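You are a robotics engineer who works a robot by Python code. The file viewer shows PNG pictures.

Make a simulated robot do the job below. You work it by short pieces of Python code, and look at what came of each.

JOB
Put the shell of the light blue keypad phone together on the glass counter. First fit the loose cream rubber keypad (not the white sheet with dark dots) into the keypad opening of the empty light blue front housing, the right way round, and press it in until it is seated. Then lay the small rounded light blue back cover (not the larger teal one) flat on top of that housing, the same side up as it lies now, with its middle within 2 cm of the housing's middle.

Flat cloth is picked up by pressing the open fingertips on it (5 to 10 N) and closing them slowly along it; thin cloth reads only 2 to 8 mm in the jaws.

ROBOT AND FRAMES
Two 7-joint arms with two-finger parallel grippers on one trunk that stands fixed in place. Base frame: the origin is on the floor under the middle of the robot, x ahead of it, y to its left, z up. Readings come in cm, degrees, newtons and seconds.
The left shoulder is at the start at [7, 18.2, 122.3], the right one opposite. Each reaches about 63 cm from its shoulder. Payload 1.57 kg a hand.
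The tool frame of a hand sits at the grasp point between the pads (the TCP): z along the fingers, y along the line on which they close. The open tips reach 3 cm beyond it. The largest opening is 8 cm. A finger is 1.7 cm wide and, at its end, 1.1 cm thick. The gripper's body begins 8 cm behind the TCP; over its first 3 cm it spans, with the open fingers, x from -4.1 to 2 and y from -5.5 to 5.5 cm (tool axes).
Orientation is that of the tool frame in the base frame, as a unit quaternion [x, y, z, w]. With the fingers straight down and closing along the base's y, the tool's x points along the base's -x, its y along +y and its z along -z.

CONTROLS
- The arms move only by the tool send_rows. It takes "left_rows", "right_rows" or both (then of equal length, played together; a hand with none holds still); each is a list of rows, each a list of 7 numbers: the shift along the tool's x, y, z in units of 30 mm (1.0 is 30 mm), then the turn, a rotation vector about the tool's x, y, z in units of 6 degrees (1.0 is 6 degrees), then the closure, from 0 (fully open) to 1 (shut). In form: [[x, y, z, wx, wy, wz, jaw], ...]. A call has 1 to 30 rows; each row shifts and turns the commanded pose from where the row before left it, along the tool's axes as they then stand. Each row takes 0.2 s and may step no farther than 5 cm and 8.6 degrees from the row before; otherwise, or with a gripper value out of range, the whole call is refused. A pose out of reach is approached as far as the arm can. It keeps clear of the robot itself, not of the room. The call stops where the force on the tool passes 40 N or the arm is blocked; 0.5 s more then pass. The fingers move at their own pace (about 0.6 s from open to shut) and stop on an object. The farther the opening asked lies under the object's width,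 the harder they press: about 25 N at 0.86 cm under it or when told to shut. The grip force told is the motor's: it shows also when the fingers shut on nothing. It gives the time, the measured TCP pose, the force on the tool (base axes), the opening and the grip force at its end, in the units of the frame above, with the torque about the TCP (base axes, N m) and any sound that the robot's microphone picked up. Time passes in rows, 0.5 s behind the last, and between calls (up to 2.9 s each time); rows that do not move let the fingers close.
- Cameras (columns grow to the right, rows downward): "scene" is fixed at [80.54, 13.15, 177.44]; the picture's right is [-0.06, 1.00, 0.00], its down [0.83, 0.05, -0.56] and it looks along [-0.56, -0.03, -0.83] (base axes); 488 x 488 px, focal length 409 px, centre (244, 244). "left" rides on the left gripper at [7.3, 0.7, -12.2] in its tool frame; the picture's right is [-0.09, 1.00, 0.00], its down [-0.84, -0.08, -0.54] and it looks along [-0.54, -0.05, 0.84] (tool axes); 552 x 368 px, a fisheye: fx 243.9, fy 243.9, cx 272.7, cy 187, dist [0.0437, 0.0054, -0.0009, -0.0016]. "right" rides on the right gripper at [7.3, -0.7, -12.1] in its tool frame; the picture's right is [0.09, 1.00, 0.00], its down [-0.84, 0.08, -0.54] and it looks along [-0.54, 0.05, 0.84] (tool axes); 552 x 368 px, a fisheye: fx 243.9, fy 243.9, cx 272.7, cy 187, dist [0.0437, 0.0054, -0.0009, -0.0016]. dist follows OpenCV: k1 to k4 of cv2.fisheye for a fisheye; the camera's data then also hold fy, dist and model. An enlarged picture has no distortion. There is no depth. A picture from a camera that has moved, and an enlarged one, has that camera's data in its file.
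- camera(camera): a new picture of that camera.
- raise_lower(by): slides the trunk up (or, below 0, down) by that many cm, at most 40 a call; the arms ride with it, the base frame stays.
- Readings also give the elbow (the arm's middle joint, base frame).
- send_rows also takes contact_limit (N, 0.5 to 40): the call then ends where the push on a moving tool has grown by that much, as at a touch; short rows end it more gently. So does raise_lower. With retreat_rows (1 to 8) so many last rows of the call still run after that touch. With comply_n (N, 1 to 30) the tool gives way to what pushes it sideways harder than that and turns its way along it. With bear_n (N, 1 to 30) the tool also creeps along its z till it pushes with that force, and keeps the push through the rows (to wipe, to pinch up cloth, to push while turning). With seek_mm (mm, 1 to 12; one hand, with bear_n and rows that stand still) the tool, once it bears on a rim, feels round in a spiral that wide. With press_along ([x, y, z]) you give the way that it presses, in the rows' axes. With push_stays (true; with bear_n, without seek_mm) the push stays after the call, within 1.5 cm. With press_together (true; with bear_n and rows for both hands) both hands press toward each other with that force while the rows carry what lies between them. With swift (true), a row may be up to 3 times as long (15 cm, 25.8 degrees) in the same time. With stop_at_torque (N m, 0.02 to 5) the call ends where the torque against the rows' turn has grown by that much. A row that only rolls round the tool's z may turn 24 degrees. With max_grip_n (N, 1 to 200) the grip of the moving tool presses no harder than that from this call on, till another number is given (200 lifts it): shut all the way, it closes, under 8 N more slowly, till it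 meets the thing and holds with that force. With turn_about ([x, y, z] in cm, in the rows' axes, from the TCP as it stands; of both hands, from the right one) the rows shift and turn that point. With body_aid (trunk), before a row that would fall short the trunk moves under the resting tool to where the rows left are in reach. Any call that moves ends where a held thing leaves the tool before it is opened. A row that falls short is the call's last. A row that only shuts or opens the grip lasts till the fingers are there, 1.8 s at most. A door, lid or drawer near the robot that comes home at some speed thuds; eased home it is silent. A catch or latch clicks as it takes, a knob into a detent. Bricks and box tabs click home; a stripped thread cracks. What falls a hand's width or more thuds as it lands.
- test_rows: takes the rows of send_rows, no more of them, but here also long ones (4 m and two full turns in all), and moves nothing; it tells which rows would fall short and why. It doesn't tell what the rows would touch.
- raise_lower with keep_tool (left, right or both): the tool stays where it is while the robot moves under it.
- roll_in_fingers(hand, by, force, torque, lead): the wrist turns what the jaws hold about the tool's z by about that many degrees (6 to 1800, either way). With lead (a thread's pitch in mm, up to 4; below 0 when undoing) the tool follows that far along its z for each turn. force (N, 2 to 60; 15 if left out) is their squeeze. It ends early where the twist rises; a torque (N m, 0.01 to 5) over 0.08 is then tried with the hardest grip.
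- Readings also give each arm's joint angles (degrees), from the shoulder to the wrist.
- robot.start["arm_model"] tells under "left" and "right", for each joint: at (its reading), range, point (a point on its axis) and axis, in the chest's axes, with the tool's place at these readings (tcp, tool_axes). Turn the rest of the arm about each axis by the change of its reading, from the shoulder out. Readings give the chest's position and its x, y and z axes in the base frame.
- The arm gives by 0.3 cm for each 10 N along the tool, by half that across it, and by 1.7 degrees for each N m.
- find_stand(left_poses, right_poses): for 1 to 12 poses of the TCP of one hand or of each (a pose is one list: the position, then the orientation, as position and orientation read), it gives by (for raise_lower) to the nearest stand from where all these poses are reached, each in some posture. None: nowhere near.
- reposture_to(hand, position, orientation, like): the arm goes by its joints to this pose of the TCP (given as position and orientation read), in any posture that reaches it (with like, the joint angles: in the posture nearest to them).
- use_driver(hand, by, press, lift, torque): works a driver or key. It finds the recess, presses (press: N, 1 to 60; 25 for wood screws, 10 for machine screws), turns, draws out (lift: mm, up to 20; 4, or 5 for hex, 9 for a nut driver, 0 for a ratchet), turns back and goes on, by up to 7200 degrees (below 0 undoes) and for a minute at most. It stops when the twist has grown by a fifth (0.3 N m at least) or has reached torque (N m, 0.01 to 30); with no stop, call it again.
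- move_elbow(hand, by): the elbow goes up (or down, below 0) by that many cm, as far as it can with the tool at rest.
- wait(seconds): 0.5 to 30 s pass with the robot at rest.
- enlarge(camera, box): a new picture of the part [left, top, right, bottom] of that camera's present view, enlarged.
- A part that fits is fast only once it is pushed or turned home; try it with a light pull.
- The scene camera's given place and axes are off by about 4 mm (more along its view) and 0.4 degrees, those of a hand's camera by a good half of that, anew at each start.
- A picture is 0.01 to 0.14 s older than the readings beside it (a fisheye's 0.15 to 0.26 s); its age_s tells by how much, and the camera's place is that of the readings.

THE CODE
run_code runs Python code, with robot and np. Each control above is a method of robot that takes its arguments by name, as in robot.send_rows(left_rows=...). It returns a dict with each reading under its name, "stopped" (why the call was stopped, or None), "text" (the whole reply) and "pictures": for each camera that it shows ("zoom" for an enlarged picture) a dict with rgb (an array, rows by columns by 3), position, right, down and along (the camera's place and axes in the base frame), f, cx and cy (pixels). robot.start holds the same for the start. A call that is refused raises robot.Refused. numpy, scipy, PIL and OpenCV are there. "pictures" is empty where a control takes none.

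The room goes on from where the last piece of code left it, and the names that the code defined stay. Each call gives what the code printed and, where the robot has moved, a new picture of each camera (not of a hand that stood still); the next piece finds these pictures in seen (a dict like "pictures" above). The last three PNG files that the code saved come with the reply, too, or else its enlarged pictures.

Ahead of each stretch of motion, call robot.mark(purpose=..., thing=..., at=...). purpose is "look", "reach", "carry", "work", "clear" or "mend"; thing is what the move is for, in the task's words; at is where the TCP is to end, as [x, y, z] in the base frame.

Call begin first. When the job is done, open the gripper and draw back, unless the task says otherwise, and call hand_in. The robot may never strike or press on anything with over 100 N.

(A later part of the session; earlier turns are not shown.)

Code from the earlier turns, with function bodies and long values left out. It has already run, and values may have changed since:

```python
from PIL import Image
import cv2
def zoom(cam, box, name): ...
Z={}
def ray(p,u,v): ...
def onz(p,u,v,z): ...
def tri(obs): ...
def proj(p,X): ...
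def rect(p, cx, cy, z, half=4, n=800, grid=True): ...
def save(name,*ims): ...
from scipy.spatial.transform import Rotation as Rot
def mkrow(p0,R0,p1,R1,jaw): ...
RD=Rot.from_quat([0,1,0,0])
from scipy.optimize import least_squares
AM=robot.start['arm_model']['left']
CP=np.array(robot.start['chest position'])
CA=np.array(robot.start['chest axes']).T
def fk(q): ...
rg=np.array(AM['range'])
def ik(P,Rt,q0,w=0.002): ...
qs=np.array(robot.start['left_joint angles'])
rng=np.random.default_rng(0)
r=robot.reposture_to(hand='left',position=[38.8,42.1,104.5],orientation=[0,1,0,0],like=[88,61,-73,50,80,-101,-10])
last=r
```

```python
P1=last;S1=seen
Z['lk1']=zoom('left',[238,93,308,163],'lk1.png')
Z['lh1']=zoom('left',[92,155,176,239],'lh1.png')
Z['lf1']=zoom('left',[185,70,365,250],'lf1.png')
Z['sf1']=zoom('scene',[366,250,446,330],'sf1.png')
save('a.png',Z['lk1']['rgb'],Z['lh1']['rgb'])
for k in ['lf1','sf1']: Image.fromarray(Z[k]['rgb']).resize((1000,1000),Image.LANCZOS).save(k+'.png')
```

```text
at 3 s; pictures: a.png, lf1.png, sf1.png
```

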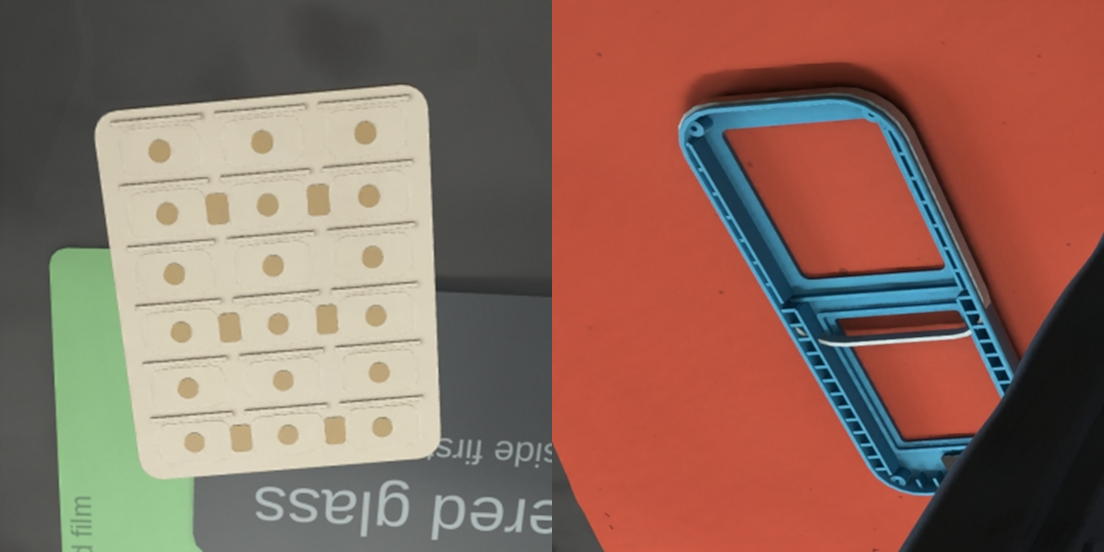

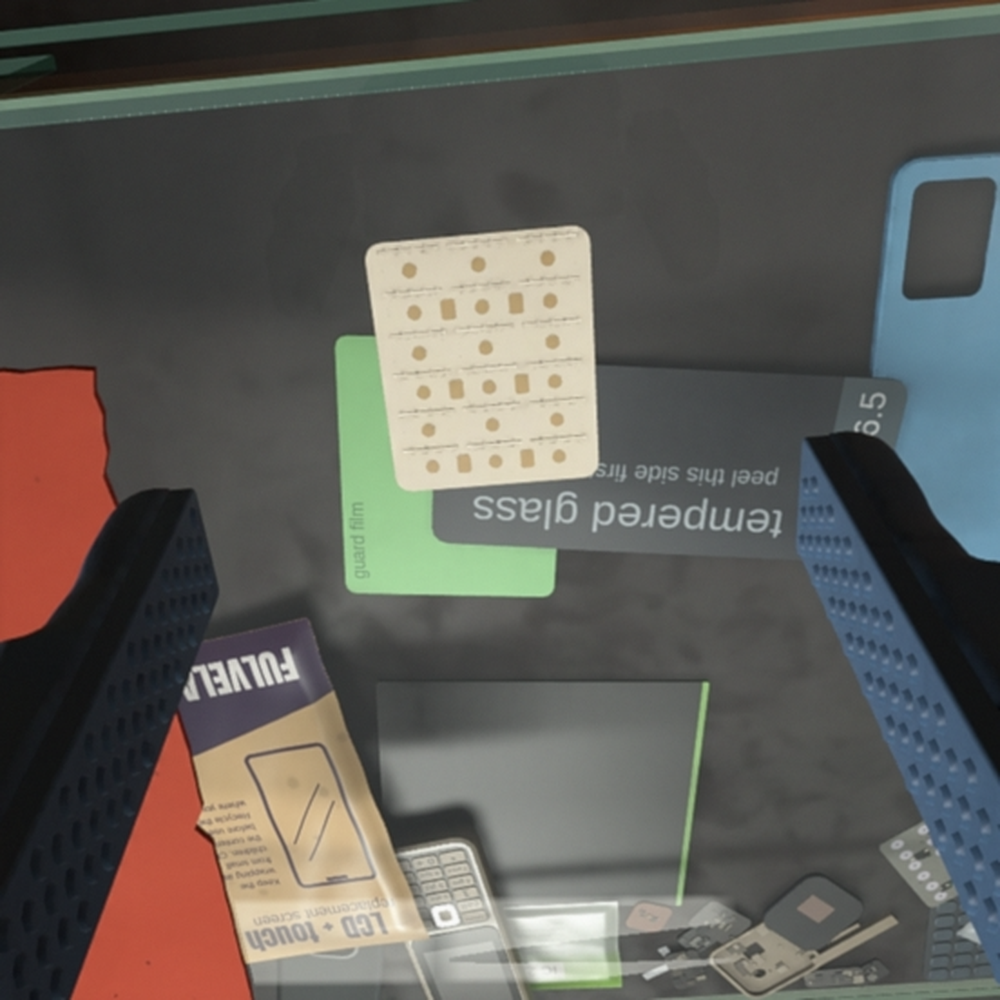

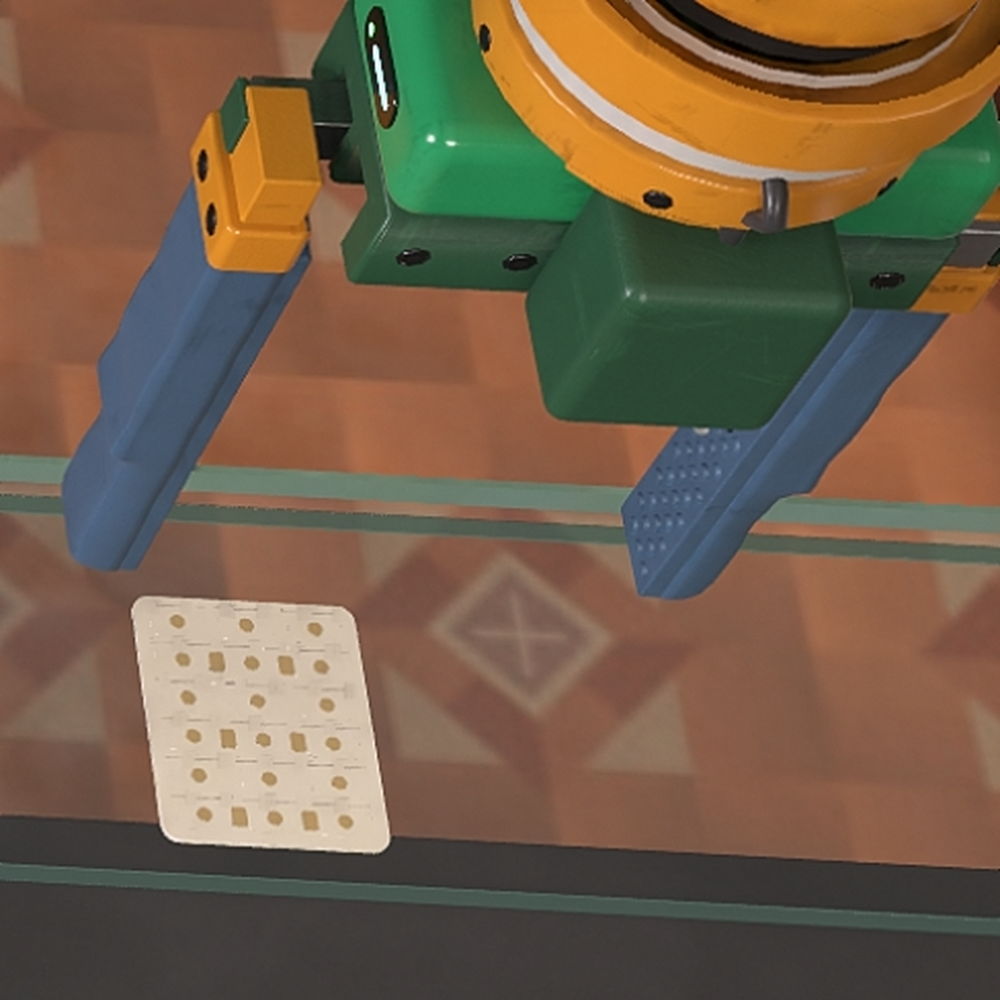

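```python
def dotc(p,u,v,r):
    im=p['rgb'].astype(float)
    for _ in range(3):
        u0,v0=int(round(u)),int(round(v))
        w=im[v0-r:v0+r+1,u0-r:u0+r+1];s=(w[...,0]-w[...,2])/(w[...,0]+1)
        lo,hi=np.percentile(s,15),np.percentile(s,95)
        m=np.clip((s-lo)/(hi-lo)*2.5-.75,0,1)
        yy,xx=np.mgrid[v0-r:v0+r+1,u0-r:u0+r+1]
        u,v=(m*xx).sum()/m.sum(),(m*yy).sum()/m.sum()
    return u+.5,v+.5
OBS=[]  # (zoom key, cam, shot, point name, u, v)
def add(k,cam,shot,pts,s=1.):
    for n,(u,v) in pts.items(): OBS.append((k,cam,shot,n,u*s,v*s))
def adddots(k,cam,shot,c4,r,pre='d'):
    H=cv2.getPerspectiveTransform(np.float32([[0,0],[2,0],[0,5],[2,5]]),np.float32(c4))
    for i in (0,2,5):
        for j in (0,2):
            u,v=cv2.perspectiveTransform(np.float32([[[j,i]]]),H)[0,0]
            OBS.append((k,cam,shot,f'{pre}{i}{j}',*dotc(Z[k],u,v,r)))
adddots('k','scene',None,[(188,177),(278,181),(206,302),(298,307)],8)
adddots('lk','left',0,[(208,197),(341,187),(206,364),(332,355)],11)
adddots('lk1','left',1,[(159,151),(365,132),(194,442),(382,427)],17)
adddots('rk','right',None,[(325,217),(418,227),(174,357),(264,366)],10)
add('h2','scene',None,dict(o0=(201,239),o1=(635,265),o2=(212,707),o3=(657,731),m0=(221,352)),.488)
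add('lh2','left',0,dict(o0=(291,324),o1=(594,302),o2=(361,594),o3=(652,575),m0=(320,383)),.552)
add('rh','right',None,dict(o1=(630,321),o3=(483,491)),.552)
add('lh1','left',1,dict(o0=(722-552,129),o2=(803-552,278),m0=(750-552,164)))
add('lf1','left',1,dict(f0=(193,490),f1=(218,594),f2=(805,439),f3=(797,546)),.552)
add('sf1','scene',None,dict(f1=(136,568),f2=(622,513),f3=(639,595)),.488)
def pose(r): return np.array(r['left_position']),Rot.from_quat(r['left_orientation'])
def corr(p,d):
    A=np.array([p['right'],p['down'],p['along']]).T
    q=dict(p);q['position']=np.array(p['position'])+A@d[:3]
    B=A@Rot.from_rotvec(np.radians(d[3:6])).as_matrix()
    q['right'],q['down'],q['along']=B.T;return q
KN={}
p,R=pose(P1)
for n,t in dict(f0=(.85,-4,3),f1=(-.85,-4,3),f2=(.85,4,3),f3=(-.85,4,3)).items(): KN[n]=(p+R.apply(t),.06)
def bundle(verbose=True):
    names=sorted({o[3] for o in OBS});shots=sorted({o[2] for o in OBS if o[2] is not None})
    X0=[tri([(Z[o[0]],o[4],o[5]) for o in OBS if o[3]==n])[0] if n not in KN else KN[n][0] for n in names]
    sig={'scene':[.4,.4,.8,.4,.4,.4],'left':[.2,.2,.3,.25,.25,.25],'right':[.2,.2,.3,.25,.25,.25]};cams=list(sig)
    ns=len(shots)
    def un(x): return {c:x[6*i:6*i+6] for i,c in enumerate(cams)},{s:x[18+6*i:24+6*i] for i,s in enumerate(shots)},dict(zip(names,x[18+6*ns:].reshape(-1,3)))
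    def f(x):
        C,Sh,X=un(x);res=[];cache={}
        for k,c,s,n,u,v in OBS:
            if k not in cache: cache[k]=corr(Z[k],C[c]+(Sh[s] if s is not None else 0))
            res+=list((proj(cache[k],X[n])[0]-[u,v])/(.7 if n[0] in 'de' else 1.5))
        for c in cams: res+=list(C[c]/sig[c])
        for s in shots: res+=list(Sh[s]/[.04,.04,.04,.08,.08,.08])
        for n,(P,sg) in KN.items(): res+=list((X[n]-P)/sg)
        return np.array(res)
    r=least_squares(f,np.r_[np.zeros(18+6*ns),np.ravel(X0)],loss='soft_l1',f_scale=2)
    C,Sh,X=un(r.x)
    if verbose:
        print(C,Sh)
        for n in names: print(n,X[n],[ (o[0],round(float(np.hypot(*r.fun[2*i:2*i+2])),1)) for i,o in enumerate(OBS) if o[3]==n])
    return C,Sh,X
C,Sh,X=bundle()
```

```text
{'scene': array([ 0.15, -0.05,  1.04,  0.46, -0.1 , -0.1 ]), 'left': array([-0.35, -0.23,  0.31, -0.04,  0.28, -0.  ]), 'right': array([ 0.07, -0.11,  0.23,  0.06, -0.12, -0.16])} {0: array([ 0.01, -0.  , -0.03, -0.01,  0.01, -0.03]), 1: array([-0.02, -0.01,  0.04,  0.  ,  0.01,  0.03])}
d00 [37.11 40.79 95.06] [('k', 0.3), ('lk', 0.2), ('lk1', 0.2), ('rk', 0.3)]
d02 [37.11 43.19 95.06] [('k', 0.2), ('lk', 0.1), ('lk1', 0.0), ('rk', 0.2)]
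d20 [38.59 40.78 95.05] [('k', 0.1), ('lk', 0.1), ('lk1', 0.0), ('rk', 0.1)]
d22 [38.59 43.19 95.05] [('k', 0.1), ('lk', 0.1), ('lk1', 0.0), ('rk', 0.0)]
d50 [40.81 40.78 95.04] [('k', 0.2), ('lk', 0.1), ('lk1', 0.1), ('rk', 0.2)]
d52 [40.81 43.19 95.04] [('k', 0.4), ('lk', 0.1), ('lk1', 0.2), ('rk', 0.3)]
f0 [ 37.99  38.09 101.55] [('lf1', 0.6)]
f1 [ 39.62  38.07 101.54] [('lf1', 0.2), ('sf1', 1.1)]
f2 [ 38.01  46.19 101.52] [('lf1', 0.7), ('sf1', 0.9)]
f3 [ 39.6   46.17 101.55] [('lf1', 0.5), ('sf1', 0.3)]
m0 [42.22 23.87 95.12] [('h2', 0.0), ('lh2', 0.4), ('lh1', 0.4)]
o0 [41.32 23.74 95.2 ] [('h2', 0.9), ('lh2', 0.7), ('lh1', 0.3)]
o1 [41.34 27.09 95.21] [('h2', 0.1), ('lh2', 0.0), ('rh', 0.1)]
o2 [45.18 23.72 95.2 ] [('h2', 0.5), ('lh2', 0.5), ('lh1', 0.8)]
o3 [45.19 27.09 95.21] [('h2', 0.2), ('lh2', 0.2), ('rh', 0.3)]
at 3 s; pictures: none, as the robot has not moved
```

```python
def CZ(k,cam=None,shot=None):
    if cam is None:
        o=[o for o in OBS if o[0]==k][0];cam,shot=o[1],o[2]
    return corr(Z[k],C[cam]+(Sh[shot] if shot in Sh else 0))
save('a.png',rect(CZ('lk1'),39,42,95.05,3,720),rect(CZ('h2'),43.2,25.4,95.2,3,720))
save('b.png',rect(CZ('lh1'),43.2,25.4,95.7,3.5,700),rect(CZ('h2'),43.2,25.4,95.7,3.5,700))
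save('c.png',rect(CZ('lh2'),43.2,25.4,95.7,3.5,700),rect(CZ('rh'),43.2,25.4,95.7,3.5,700))
```

```text
at 3 s; pictures: a.png, b.png, c.png
```

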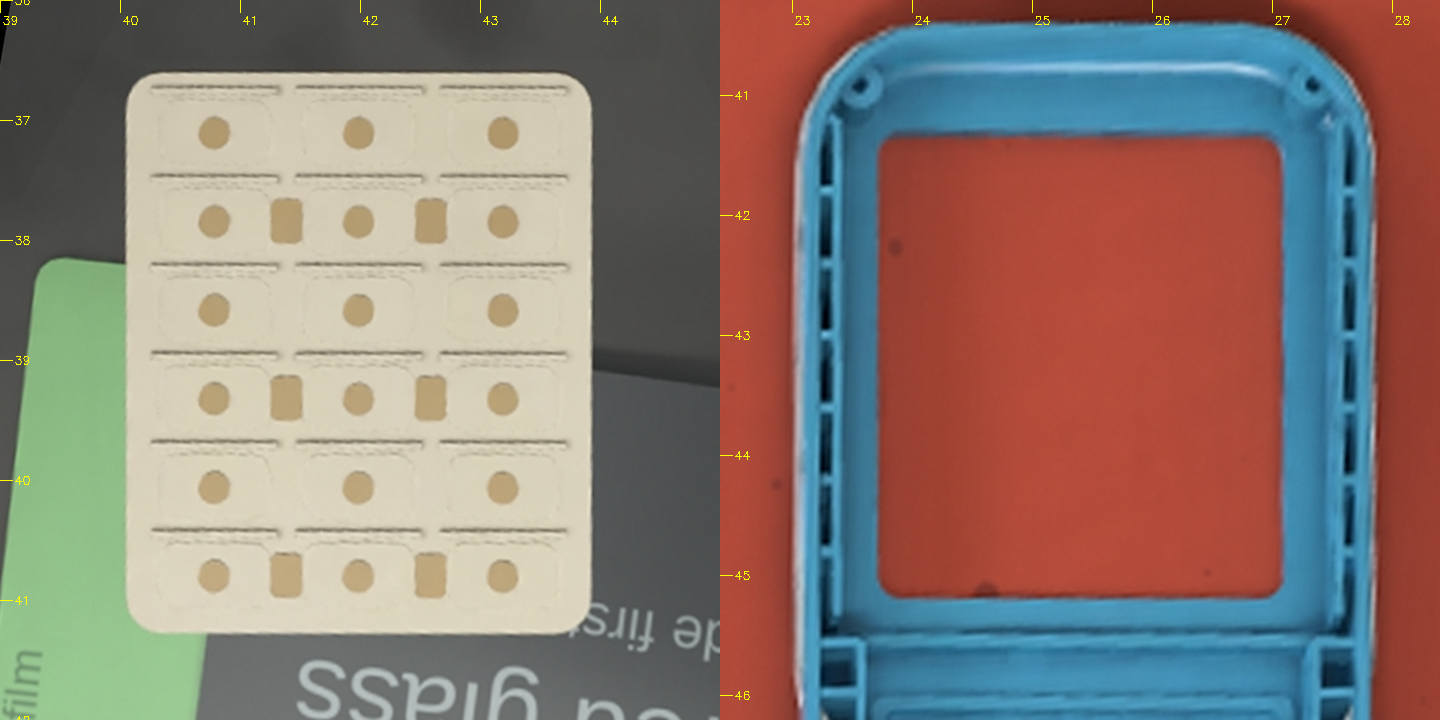

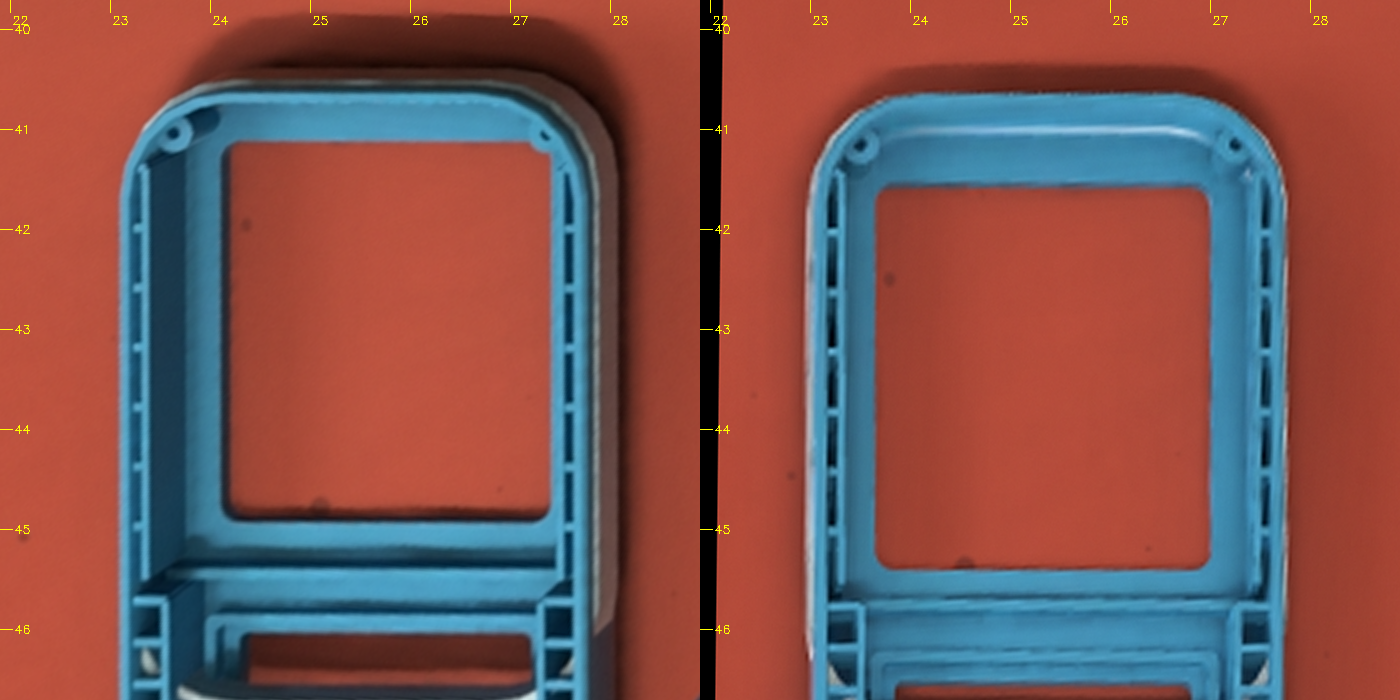

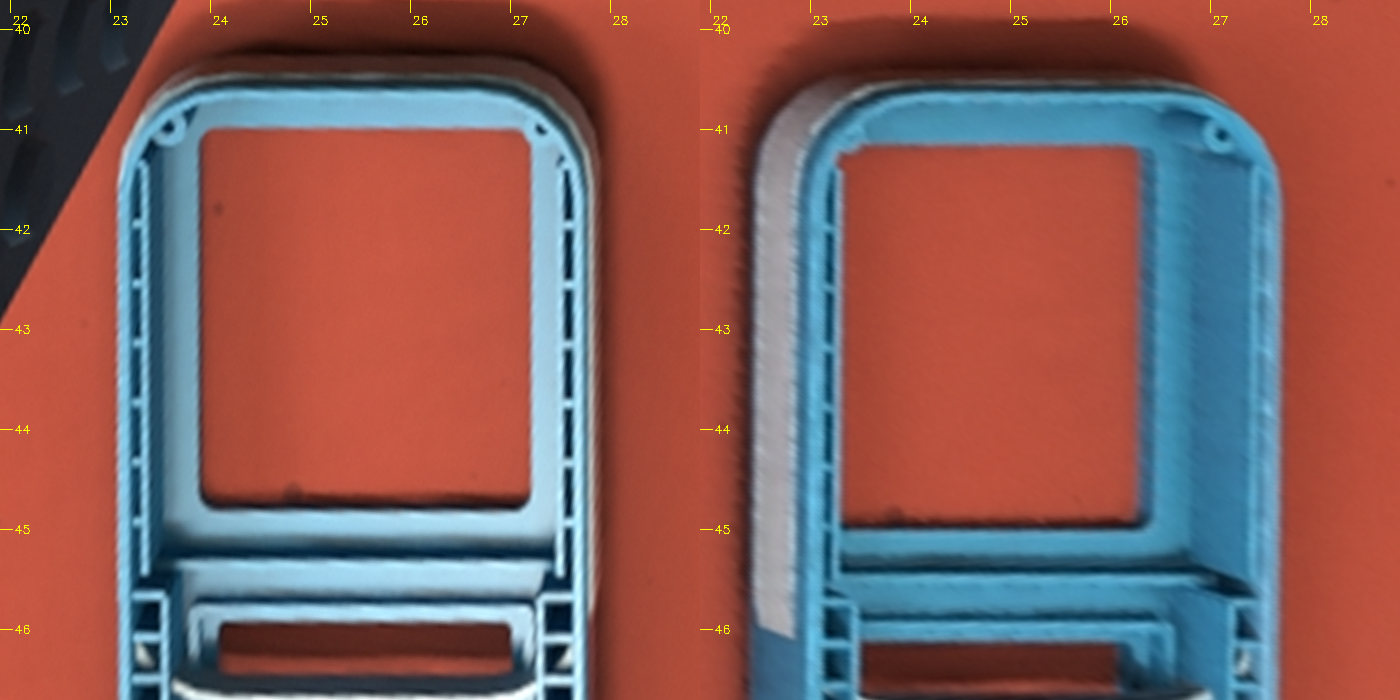

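```python
def zavg(cam,box,n=4):
    ps=[robot.enlarge(camera=cam,box=box)['pictures']['zoom'] for _ in range(n)]
    p=dict(ps[0]);p['rgb']=np.mean([q['rgb'] for q in ps],0).round().astype(np.uint8);return p
Z['lk1b']=zavg('left',[245,100,301,156]);Z['ob']=zavg('scene',[166,318,198,350]);Z['kb']=zavg('scene',[372,293,402,323])
def enh(im,m=.25):
    g=cv2.cvtColor(im,cv2.COLOR_RGB2GRAY).astype(float);n=g.shape[0];md=np.median(g[n//3:2*n//3,n//3:2*n//3])
    return np.clip((g-md)*6+150,0,255).astype(np.uint8)
save('a.png',enh(rect(CZ('lk1b','left',1),39,42,95.05,2.7,900,False)))
save('b.png',rect(CZ('kb','scene'),39,42,95.05,3,600),rect(CZ('ob','scene'),47.8,-1.9,95.05,3,600))
```

```text
at 3 s; pictures: a.png, b.png
```

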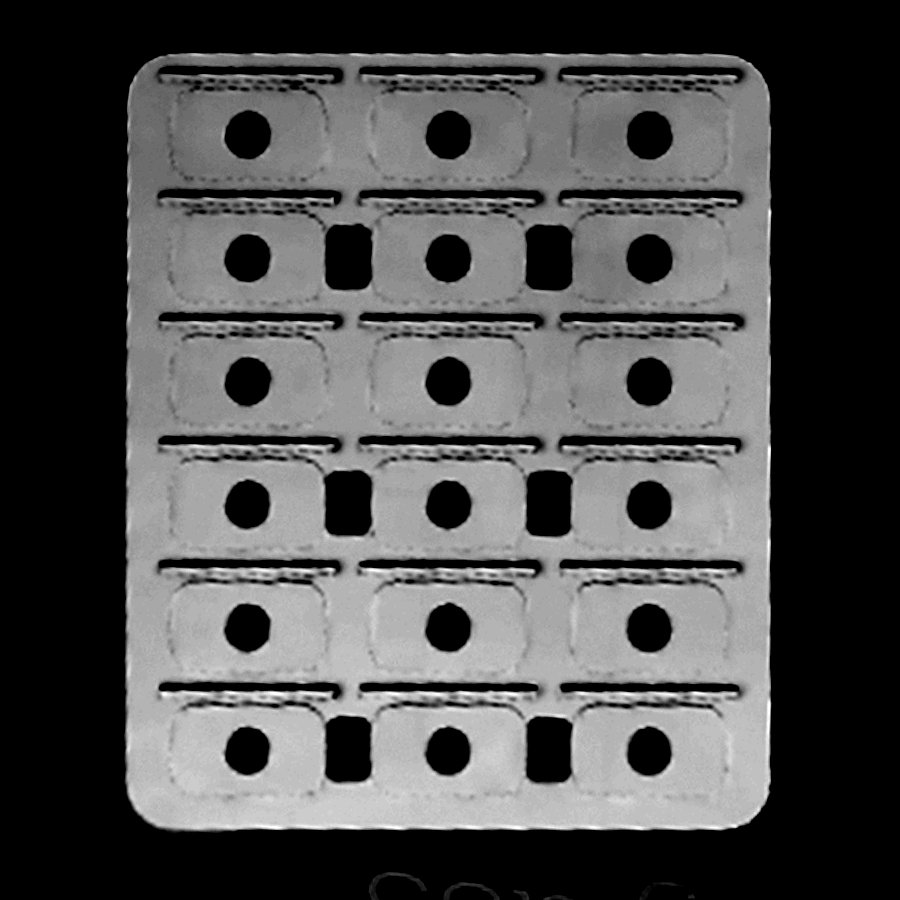

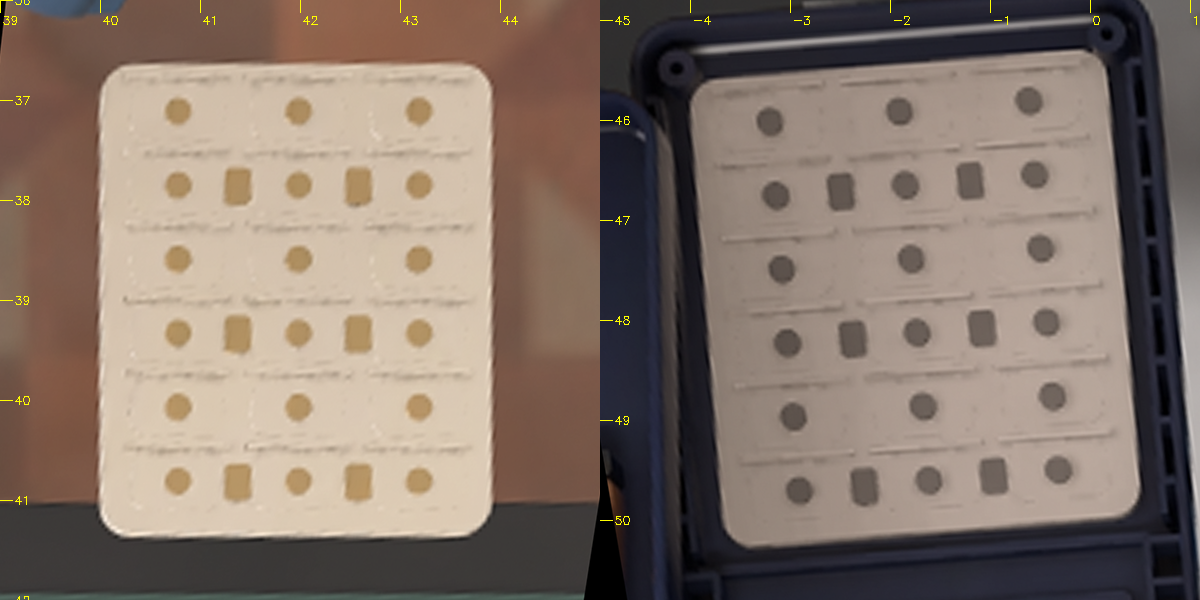

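```python
JAW=[0.0]
def rows_to(p0,R0,p1,R1,n,j0,j1,ease=True):
    p0=np.array(p0,float);p1=np.array(p1,float);rv=(R0.inv()*R1).as_rotvec();rows=[];p,R=p0,R0
    for i in range(1,n+1):
        t=i/n;s=(1-np.cos(np.pi*t))/2 if ease else t
        pn=p0+(p1-p0)*s;Rn=R0*Rot.from_rotvec(rv*s)
        rows.append([float(a) for a in mkrow(p,R,pn,Rn,j0+(j1-j0)*min(1,t*1.5))]);p,R=pn,Rn
    return rows
def show(r):
    print({k:r[k] for k in ['stopped','t','left_position','left_orientation','left_force','left_wrist_torque','left_finger_gap','left_gripper_force','left_joint angles']})
    ex=[l for l in r['text'].split('\n') if not l.startswith(('left_','right_','t:','trunk','chest'))]
    if ex: print(ex)
def send(rows,**kw):
    global last
    last=robot.send_rows(left_rows=rows,**kw);JAW[0]=rows[-1][6];show(last);return last
def go(p1,R1=None,n=5,jaw=None,ease=True,**kw):
    p0,R0=pose(last)
    return send(rows_to(p0,R0,p1,R1 or RD,n,JAW[0],JAW[0] if jaw is None else jaw,ease),**kw)
def go(p1,R1=RD,n=5,jaw=None,ease=True,**kw):
    p0,R0=pose(last)
    return send(rows_to(p0,R0,p1,R1,n,JAW[0],JAW[0] if jaw is None else jaw,ease),**kw)
robot.mark(purpose='reach',thing='cream rubber keypad',at=[38.94,41.99,97.8])
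go([38.94,41.99,98.3],n=6,jaw=0.41)
P2=last
Z['lk2']=zavg('left',[225,112,335,222],2)
Z['sk2']=zavg('scene',[362,280,418,336],2)
for k in ['lk2','sk2']: Image.fromarray(Z[k]['rgb']).resize((1000,1000),Image.LANCZOS).save(k+'.png')
```

```text
{'stopped': None, 't': 4.4, 'left_position': [38.91, 42.03, 98.35], 'left_orientation': [0.0, 1.0, 0.0, -0.003], 'left_force': [-0.2, 0.0, 0.0], 'left_wrist_torque': [0.0, 0.02, -0.06], 'left_finger_gap': 4.69, 'left_gripper_force': 0.1, 'left_joint angles': [73.7, 60.4, -68.3, 51.6, 79.2, -90.9, -10.3]}
["left joints allow a turn about the tool's z of: [160.0, -180.0]"]
at 4 s; pictures: scene, left, lk2.png, sk2.png
```

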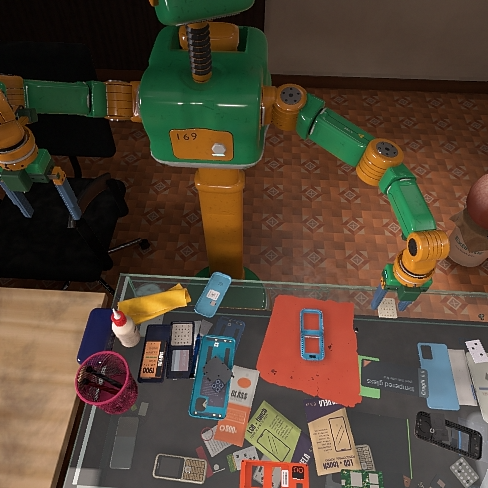

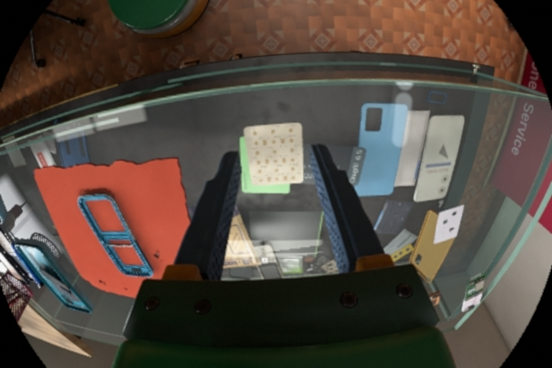

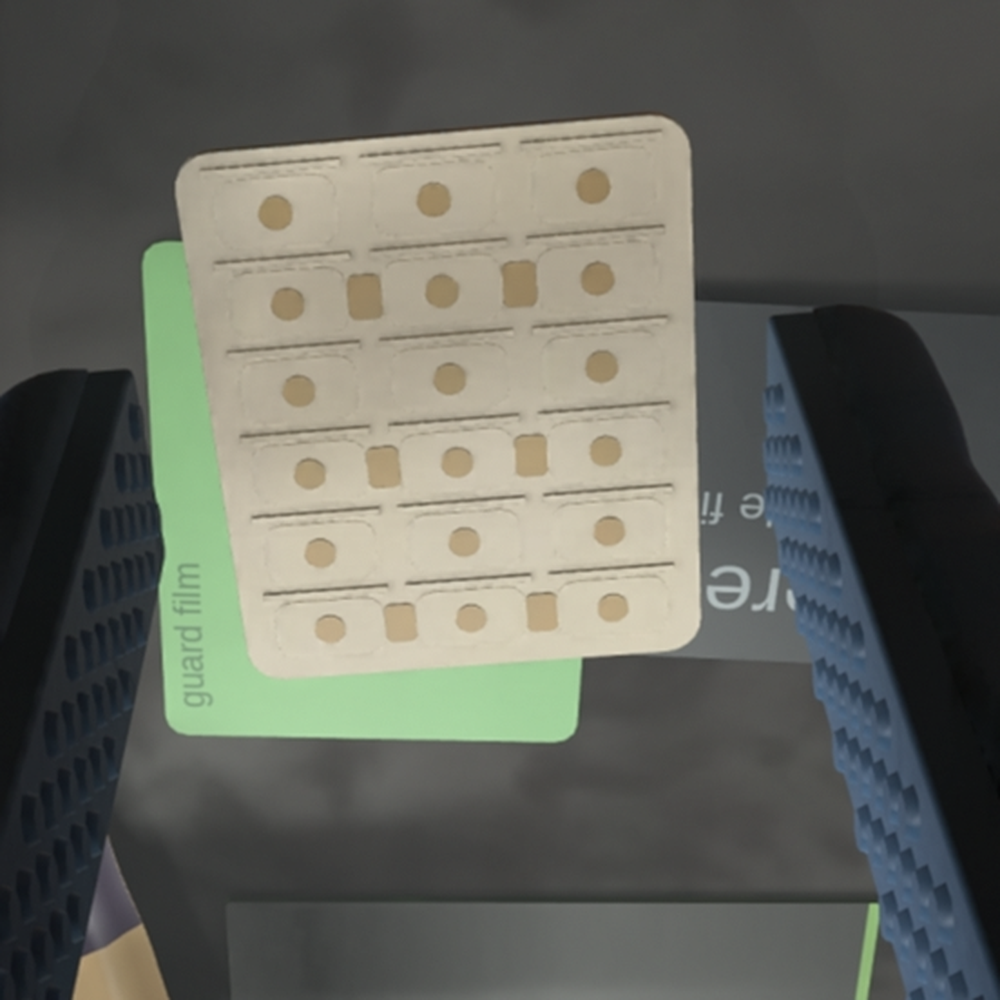

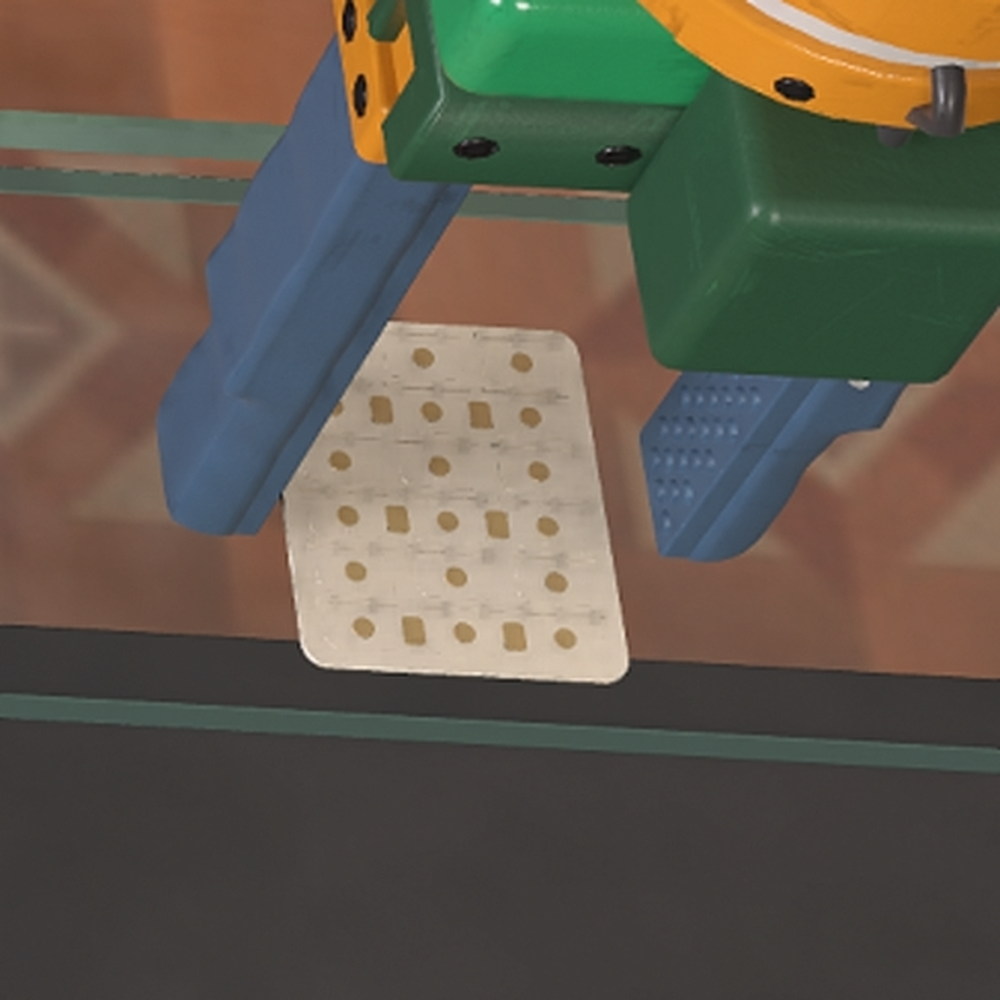

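```python
s=.552
adddots('lk2','left',2,np.array([(275,213),(593,186),(330,629),(613,607)])*s,15)
add('lk2','left',2,dict(g0=(131,371),g1=(163,546),g2=(770,317),g3=(764,508)),.552)
add('sk2','scene',None,dict(g1=(259,534),g2=(640,433),g3=(660,555)),.488)
p,R=pose(P2);h=P2['left_finger_gap']/2
for n,t in dict(g0=(.82,-h,3),g1=(-.82,-h,3),g2=(.82,h,3),g3=(-.82,h,3)).items(): KN[n]=(p+R.apply(t),.06)
C,Sh,X=bundle()
kc=np.mean([X[n] for n in('d00','d02','d50','d52')],0);print(kc)
go([kc[0]-.02,kc[1],97.45],n=10,ease=False,contact_limit=2.5)
```

```text
{'scene': array([ 0.07, -0.08,  0.75,  0.52, -0.08, -0.  ]), 'left': array([-0.27, -0.23,  0.1 , -0.01,  0.15, -0.03]), 'right': array([ 0.01, -0.09,  0.17,  0.11, -0.13, -0.16])} {0: array([ 0.01, -0.  , -0.  ,  0.01,  0.  , -0.03]), 1: array([-0.03, -0.01,  0.16,  0.01, -0.  ,  0.03]), 2: array([ 0.01,  0.  , -0.11, -0.02,  0.02,  0.  ])}
d00 [37.07 40.8  95.04] [('k', 0.2), ('lk', 0.5), ('lk1', 0.5), ('rk', 0.2), ('lk2', 1.1)]
d02 [37.07 43.21 95.05] [('k', 0.2), ('lk', 0.4), ('lk1', 0.6), ('rk', 0.2), ('lk2', 1.1)]
d20 [38.55 40.8  95.04] [('k', 0.0), ('lk', 0.2), ('lk1', 0.3), ('rk', 0.0), ('lk2', 0.6)]
d22 [38.55 43.21 95.04] [('k', 0.3), ('lk', 0.2), ('lk1', 0.3), ('rk', 0.0), ('lk2', 0.7)]
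d50 [40.77 40.79 95.02] [('k', 0.2), ('lk', 0.5), ('lk1', 0.5), ('rk', 0.2), ('lk2', 1.0)]
d52 [40.78 43.2  95.02] [('k', 0.4), ('lk', 0.4), ('lk1', 0.4), ('rk', 0.2), ('lk2', 1.1)]
f0 [ 37.97  38.1  101.54] [('lf1', 0.4)]
f1 [ 39.59  38.08 101.54] [('lf1', 0.2), ('sf1', 1.3)]
f2 [ 37.98  46.22 101.53] [('lf1', 0.9), ('sf1', 0.8)]
f3 [ 39.57  46.2  101.55] [('lf1', 0.8), ('sf1', 0.4)]
g0 [38.1  39.58 95.38] [('lk2', 0.5)]
g1 [39.7  39.58 95.31] [('lk2', 0.9), ('sk2', 0.8)]
g2 [38.1  44.46 95.35] [('lk2', 1.1), ('sk2', 1.2)]
g3 [39.74 44.42 95.35] [('lk2', 0.5), ('sk2', 0.4)]
m0 [42.18 23.81 95.14] [('h2', 0.1), ('lh2', 0.3), ('lh1', 0.3)]
o0 [41.28 23.69 95.22] [('h2', 0.8), ('lh2', 0.6), ('lh1', 0.4)]
o1 [41.29 27.04 95.22] [('h2', 0.1), ('lh2', 0.1), ('rh', 0.1)]
o2 [45.15 23.66 95.22] [('h2', 0.5), ('lh2', 0.4), ('lh1', 0.7)]
o3 [45.15 27.04 95.23] [('h2', 0.1), ('lh2', 0.2), ('rh', 0.0)]
[38.92 42.   95.03]
{'stopped': "stopped in row 6 (left hand): the force on the tool changed by as much as was asked; the commanded pose now lies on the row's line, as far along as the tool got", 't': 6.1, 'left_position': [39.01, 41.95, 97.96], 'left_orientation': [-0.001, 1.0, 0.001, -0.002], 'left_force': [-0.9, 1.5, 1.1], 'left_wrist_torque': [0.04, -0.01, 0.0], 'left_finger_gap': 4.7, 'left_gripper_force': 0.6, 'left_joint angles': [73.3, 60.0, -68.3, 51.1, 79.1, -90.4, -10.3]}
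["left joints allow a turn about the tool's z of: [160.0, -180.0]", "stopped in row 6 (left hand): the force on the tool changed by as much as was asked; the commanded pose now lies on the row's line, as far along as the tool got"]
at 6 s; pictures: scene, left
```

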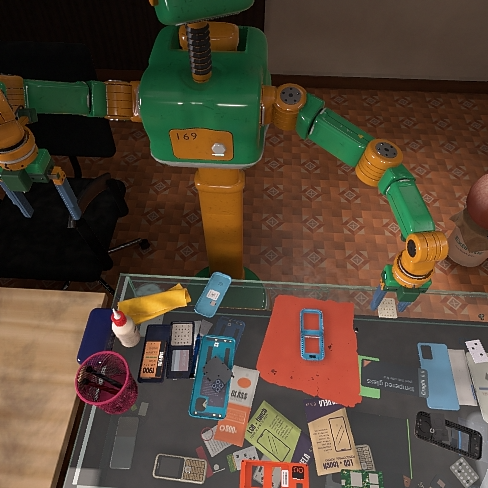

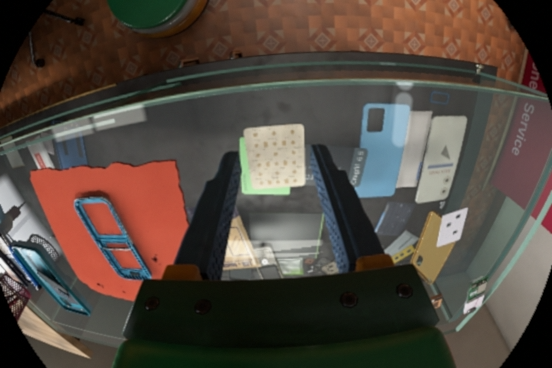

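```python
P3=last
Z['lk3']=zavg('left',[225,112,335,222],2)
Z['sk3']=zavg('scene',[362,280,418,336],2)
Z['rk3']=zavg('right',[519,152,549,182],2)
for k in ['lk3','sk3','rk3']: Image.fromarray(Z[k]['rgb']).resize((1000,1000),Image.LANCZOS).save(k+'.png')
```

```text
at 6 s; pictures: lk3.png, sk3.png, rk3.png
```

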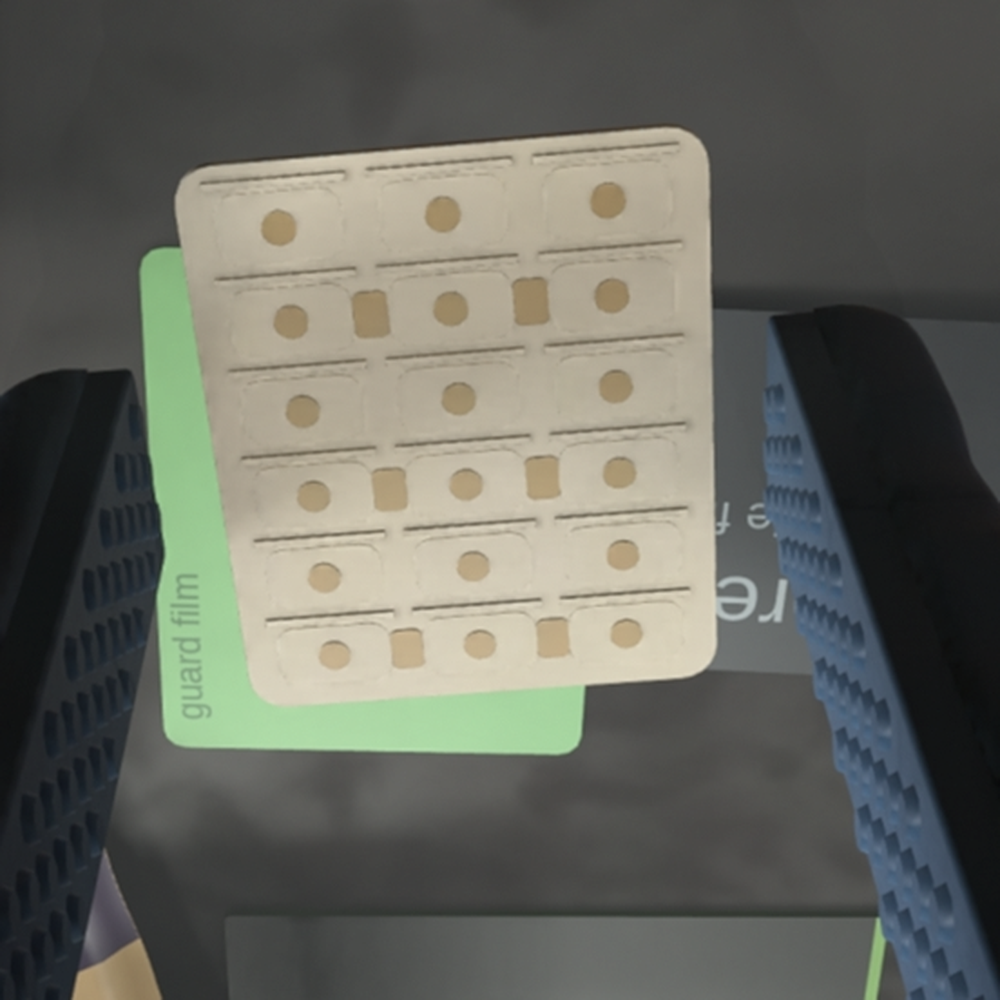

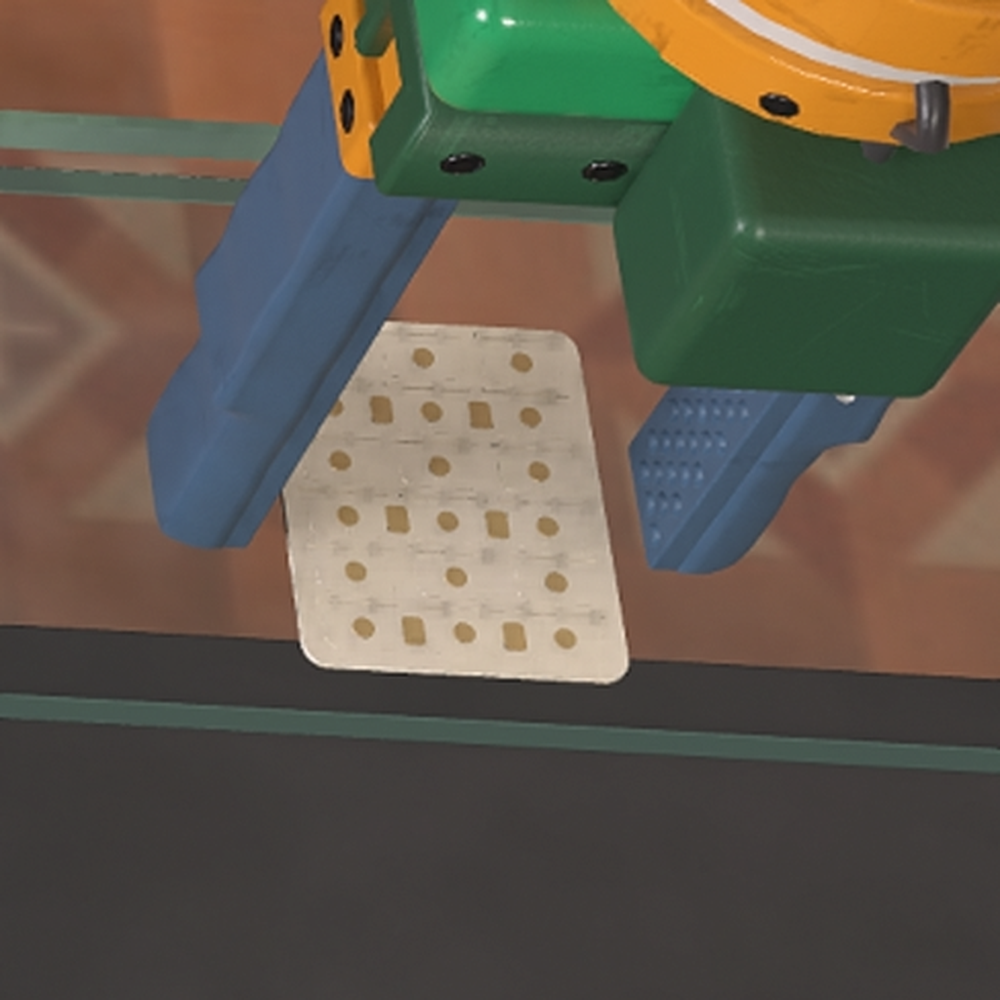

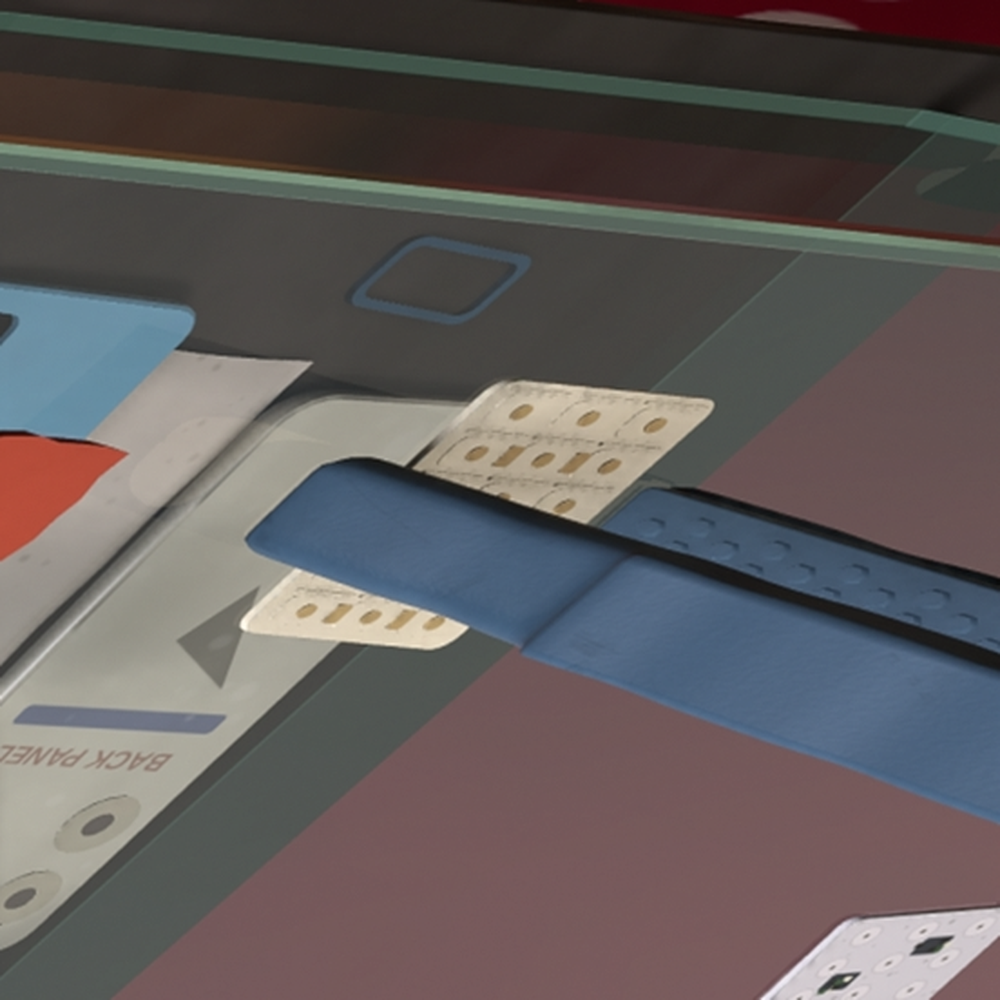

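```python
adddots('lk3','left',3,np.array([(279,227),(608,200),(334,655),(627,633)])*.552,15)
add('lk3','left',3,dict(i1=(163,546),i2=(770,317),i3=(764,508)),.552)
add('sk3','scene',None,dict(i1=(248,546),i2=(629,447),i3=(649,567)),.488)
add('rk3','right',None,dict(i2=(645,489)),.552)
for n,(u,v) in dict(d00=(521,411),d02=(655,424),d50=(307,611)).items(): OBS.append(('rk3','right',None,n,*dotc(Z['rk3'],u*.552,v*.552,8)))
KN0=dict(KN)
KN={n:(P,.25) for n,(P,s_) in KN0.items()}
C,Sh,X=bundle()
p,R=pose(P3)
for n in ['i1','i2','i3']: print(n,R.inv().apply(X[n]-p))
```

```text
{'scene': array([ 0.13, -0.11,  0.59,  0.53, -0.11,  0.07]), 'left': array([-0.23, -0.17,  0.06, -0.  ,  0.15, -0.02]), 'right': array([ 0.  , -0.07,  0.11,  0.08, -0.14, -0.16])} {0: array([ 0.  , -0.01, -0.03,  0.01, -0.01, -0.03]), 1: array([-0.03, -0.01,  0.13,  0.01, -0.  ,  0.03]), 2: array([ 0.01, -0.  , -0.14, -0.01,  0.01,  0.  ]), 3: array([ 0.02,  0.02,  0.03, -0.02,  0.02,  0.  ])}
d00 [37.09 40.83 95.09] [('k', 0.1), ('lk', 0.3), ('lk1', 0.5), ('rk', 0.2), ('lk2', 1.0), ('lk3', 0.2), ('rk3', 0.1)]
d02 [37.1  43.24 95.09] [('k', 0.2), ('lk', 0.2), ('lk1', 0.5), ('rk', 0.1), ('lk2', 1.1), ('lk3', 0.3), ('rk3', 0.2)]
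d20 [38.58 40.82 95.08] [('k', 0.1), ('lk', 0.2), ('lk1', 0.2), ('rk', 0.1), ('lk2', 0.5), ('lk3', 0.1)]
d22 [38.58 43.24 95.08] [('k', 0.2), ('lk', 0.1), ('lk1', 0.3), ('rk', 0.0), ('lk2', 0.7), ('lk3', 0.1)]
d50 [40.81 40.82 95.07] [('k', 0.0), ('lk', 0.3), ('lk1', 0.4), ('rk', 0.2), ('lk2', 1.0), ('lk3', 0.3), ('rk3', 0.1)]
d52 [40.81 43.24 95.07] [('k', 0.1), ('lk', 0.2), ('lk1', 0.3), ('rk', 0.0), ('lk2', 1.0), ('lk3', 0.3)]
f0 [ 38.02  38.09 101.56] [('lf1', 0.1)]
f1 [ 39.6   38.1  101.63] [('lf1', 0.5), ('sf1', 0.7)]
f2 [ 38.03  46.29 101.53] [('lf1', 0.5), ('sf1', 0.5)]
f3 [ 39.59  46.26 101.6 ] [('lf1', 0.3), ('sf1', 0.3)]
g0 [38.15 39.59 95.41] [('lk2', 0.0)]
g1 [39.74 39.59 95.33] [('lk2', 0.5), ('sk2', 0.8)]
g2 [38.14 44.5  95.38] [('lk2', 0.8), ('sk2', 1.4)]
g3 [39.78 44.46 95.39] [('lk2', 0.4), ('sk2', 0.6)]
i1 [39.73 39.55 94.97] [('lk3', 0.6), ('sk3', 1.1)]
i2 [38.16 44.43 94.98] [('lk3', 0.2), ('sk3', 0.7), ('rk3', 0.7)]
i3 [39.77 44.39 95.02] [('lk3', 0.4), ('sk3', 0.7)]
m0 [42.2  23.82 95.21] [('h2', 0.0), ('lh2', 0.4), ('lh1', 0.4)]
o0 [41.3  23.7  95.29] [('h2', 0.9), ('lh2', 0.7), ('lh1', 0.3)]
o1 [41.32 27.06 95.28] [('h2', 0.2), ('lh2', 0.1), ('rh', 0.3)]
o2 [45.17 23.67 95.29] [('h2', 0.4), ('lh2', 0.5), ('lh1', 0.8)]
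o3 [45.18 27.05 95.29] [('h2', 0.1), ('lh2', 0.1), ('rh', 0.1)]
i1 [-0.72 -2.41  2.99]
i2 [0.83 2.48 2.99]
i3 [-0.78  2.43  2.94]
at 6 s; pictures: none, as the robot has not moved
```

```python
last=robot.wait(seconds=0.8);show(last)
# mat edge thickness and keypad edge from the oblique right camera
Z['rm']=zavg('right',[476,140,500,164],2)
save('a.png',rect(CZ('rk'),39,42,95.08,3,720),rect(CZ('rm','right'),39.5,19,95.21,3,720))
```

```text
{'stopped': None, 't': 6.9, 'left_position': [39.0, 41.91, 97.96], 'left_orientation': [0.0, 1.0, 0.001, -0.002], 'left_force': [0.7, 1.0, 1.2], 'left_wrist_torque': [0.05, -0.05, 0.01], 'left_finger_gap': 4.7, 'left_gripper_force': 0.3, 'left_joint angles': [73.1, 60.4, -68.3, 52.0, 79.2, -90.3, -10.0]}
at 7 s; pictures: scene, a.png
```

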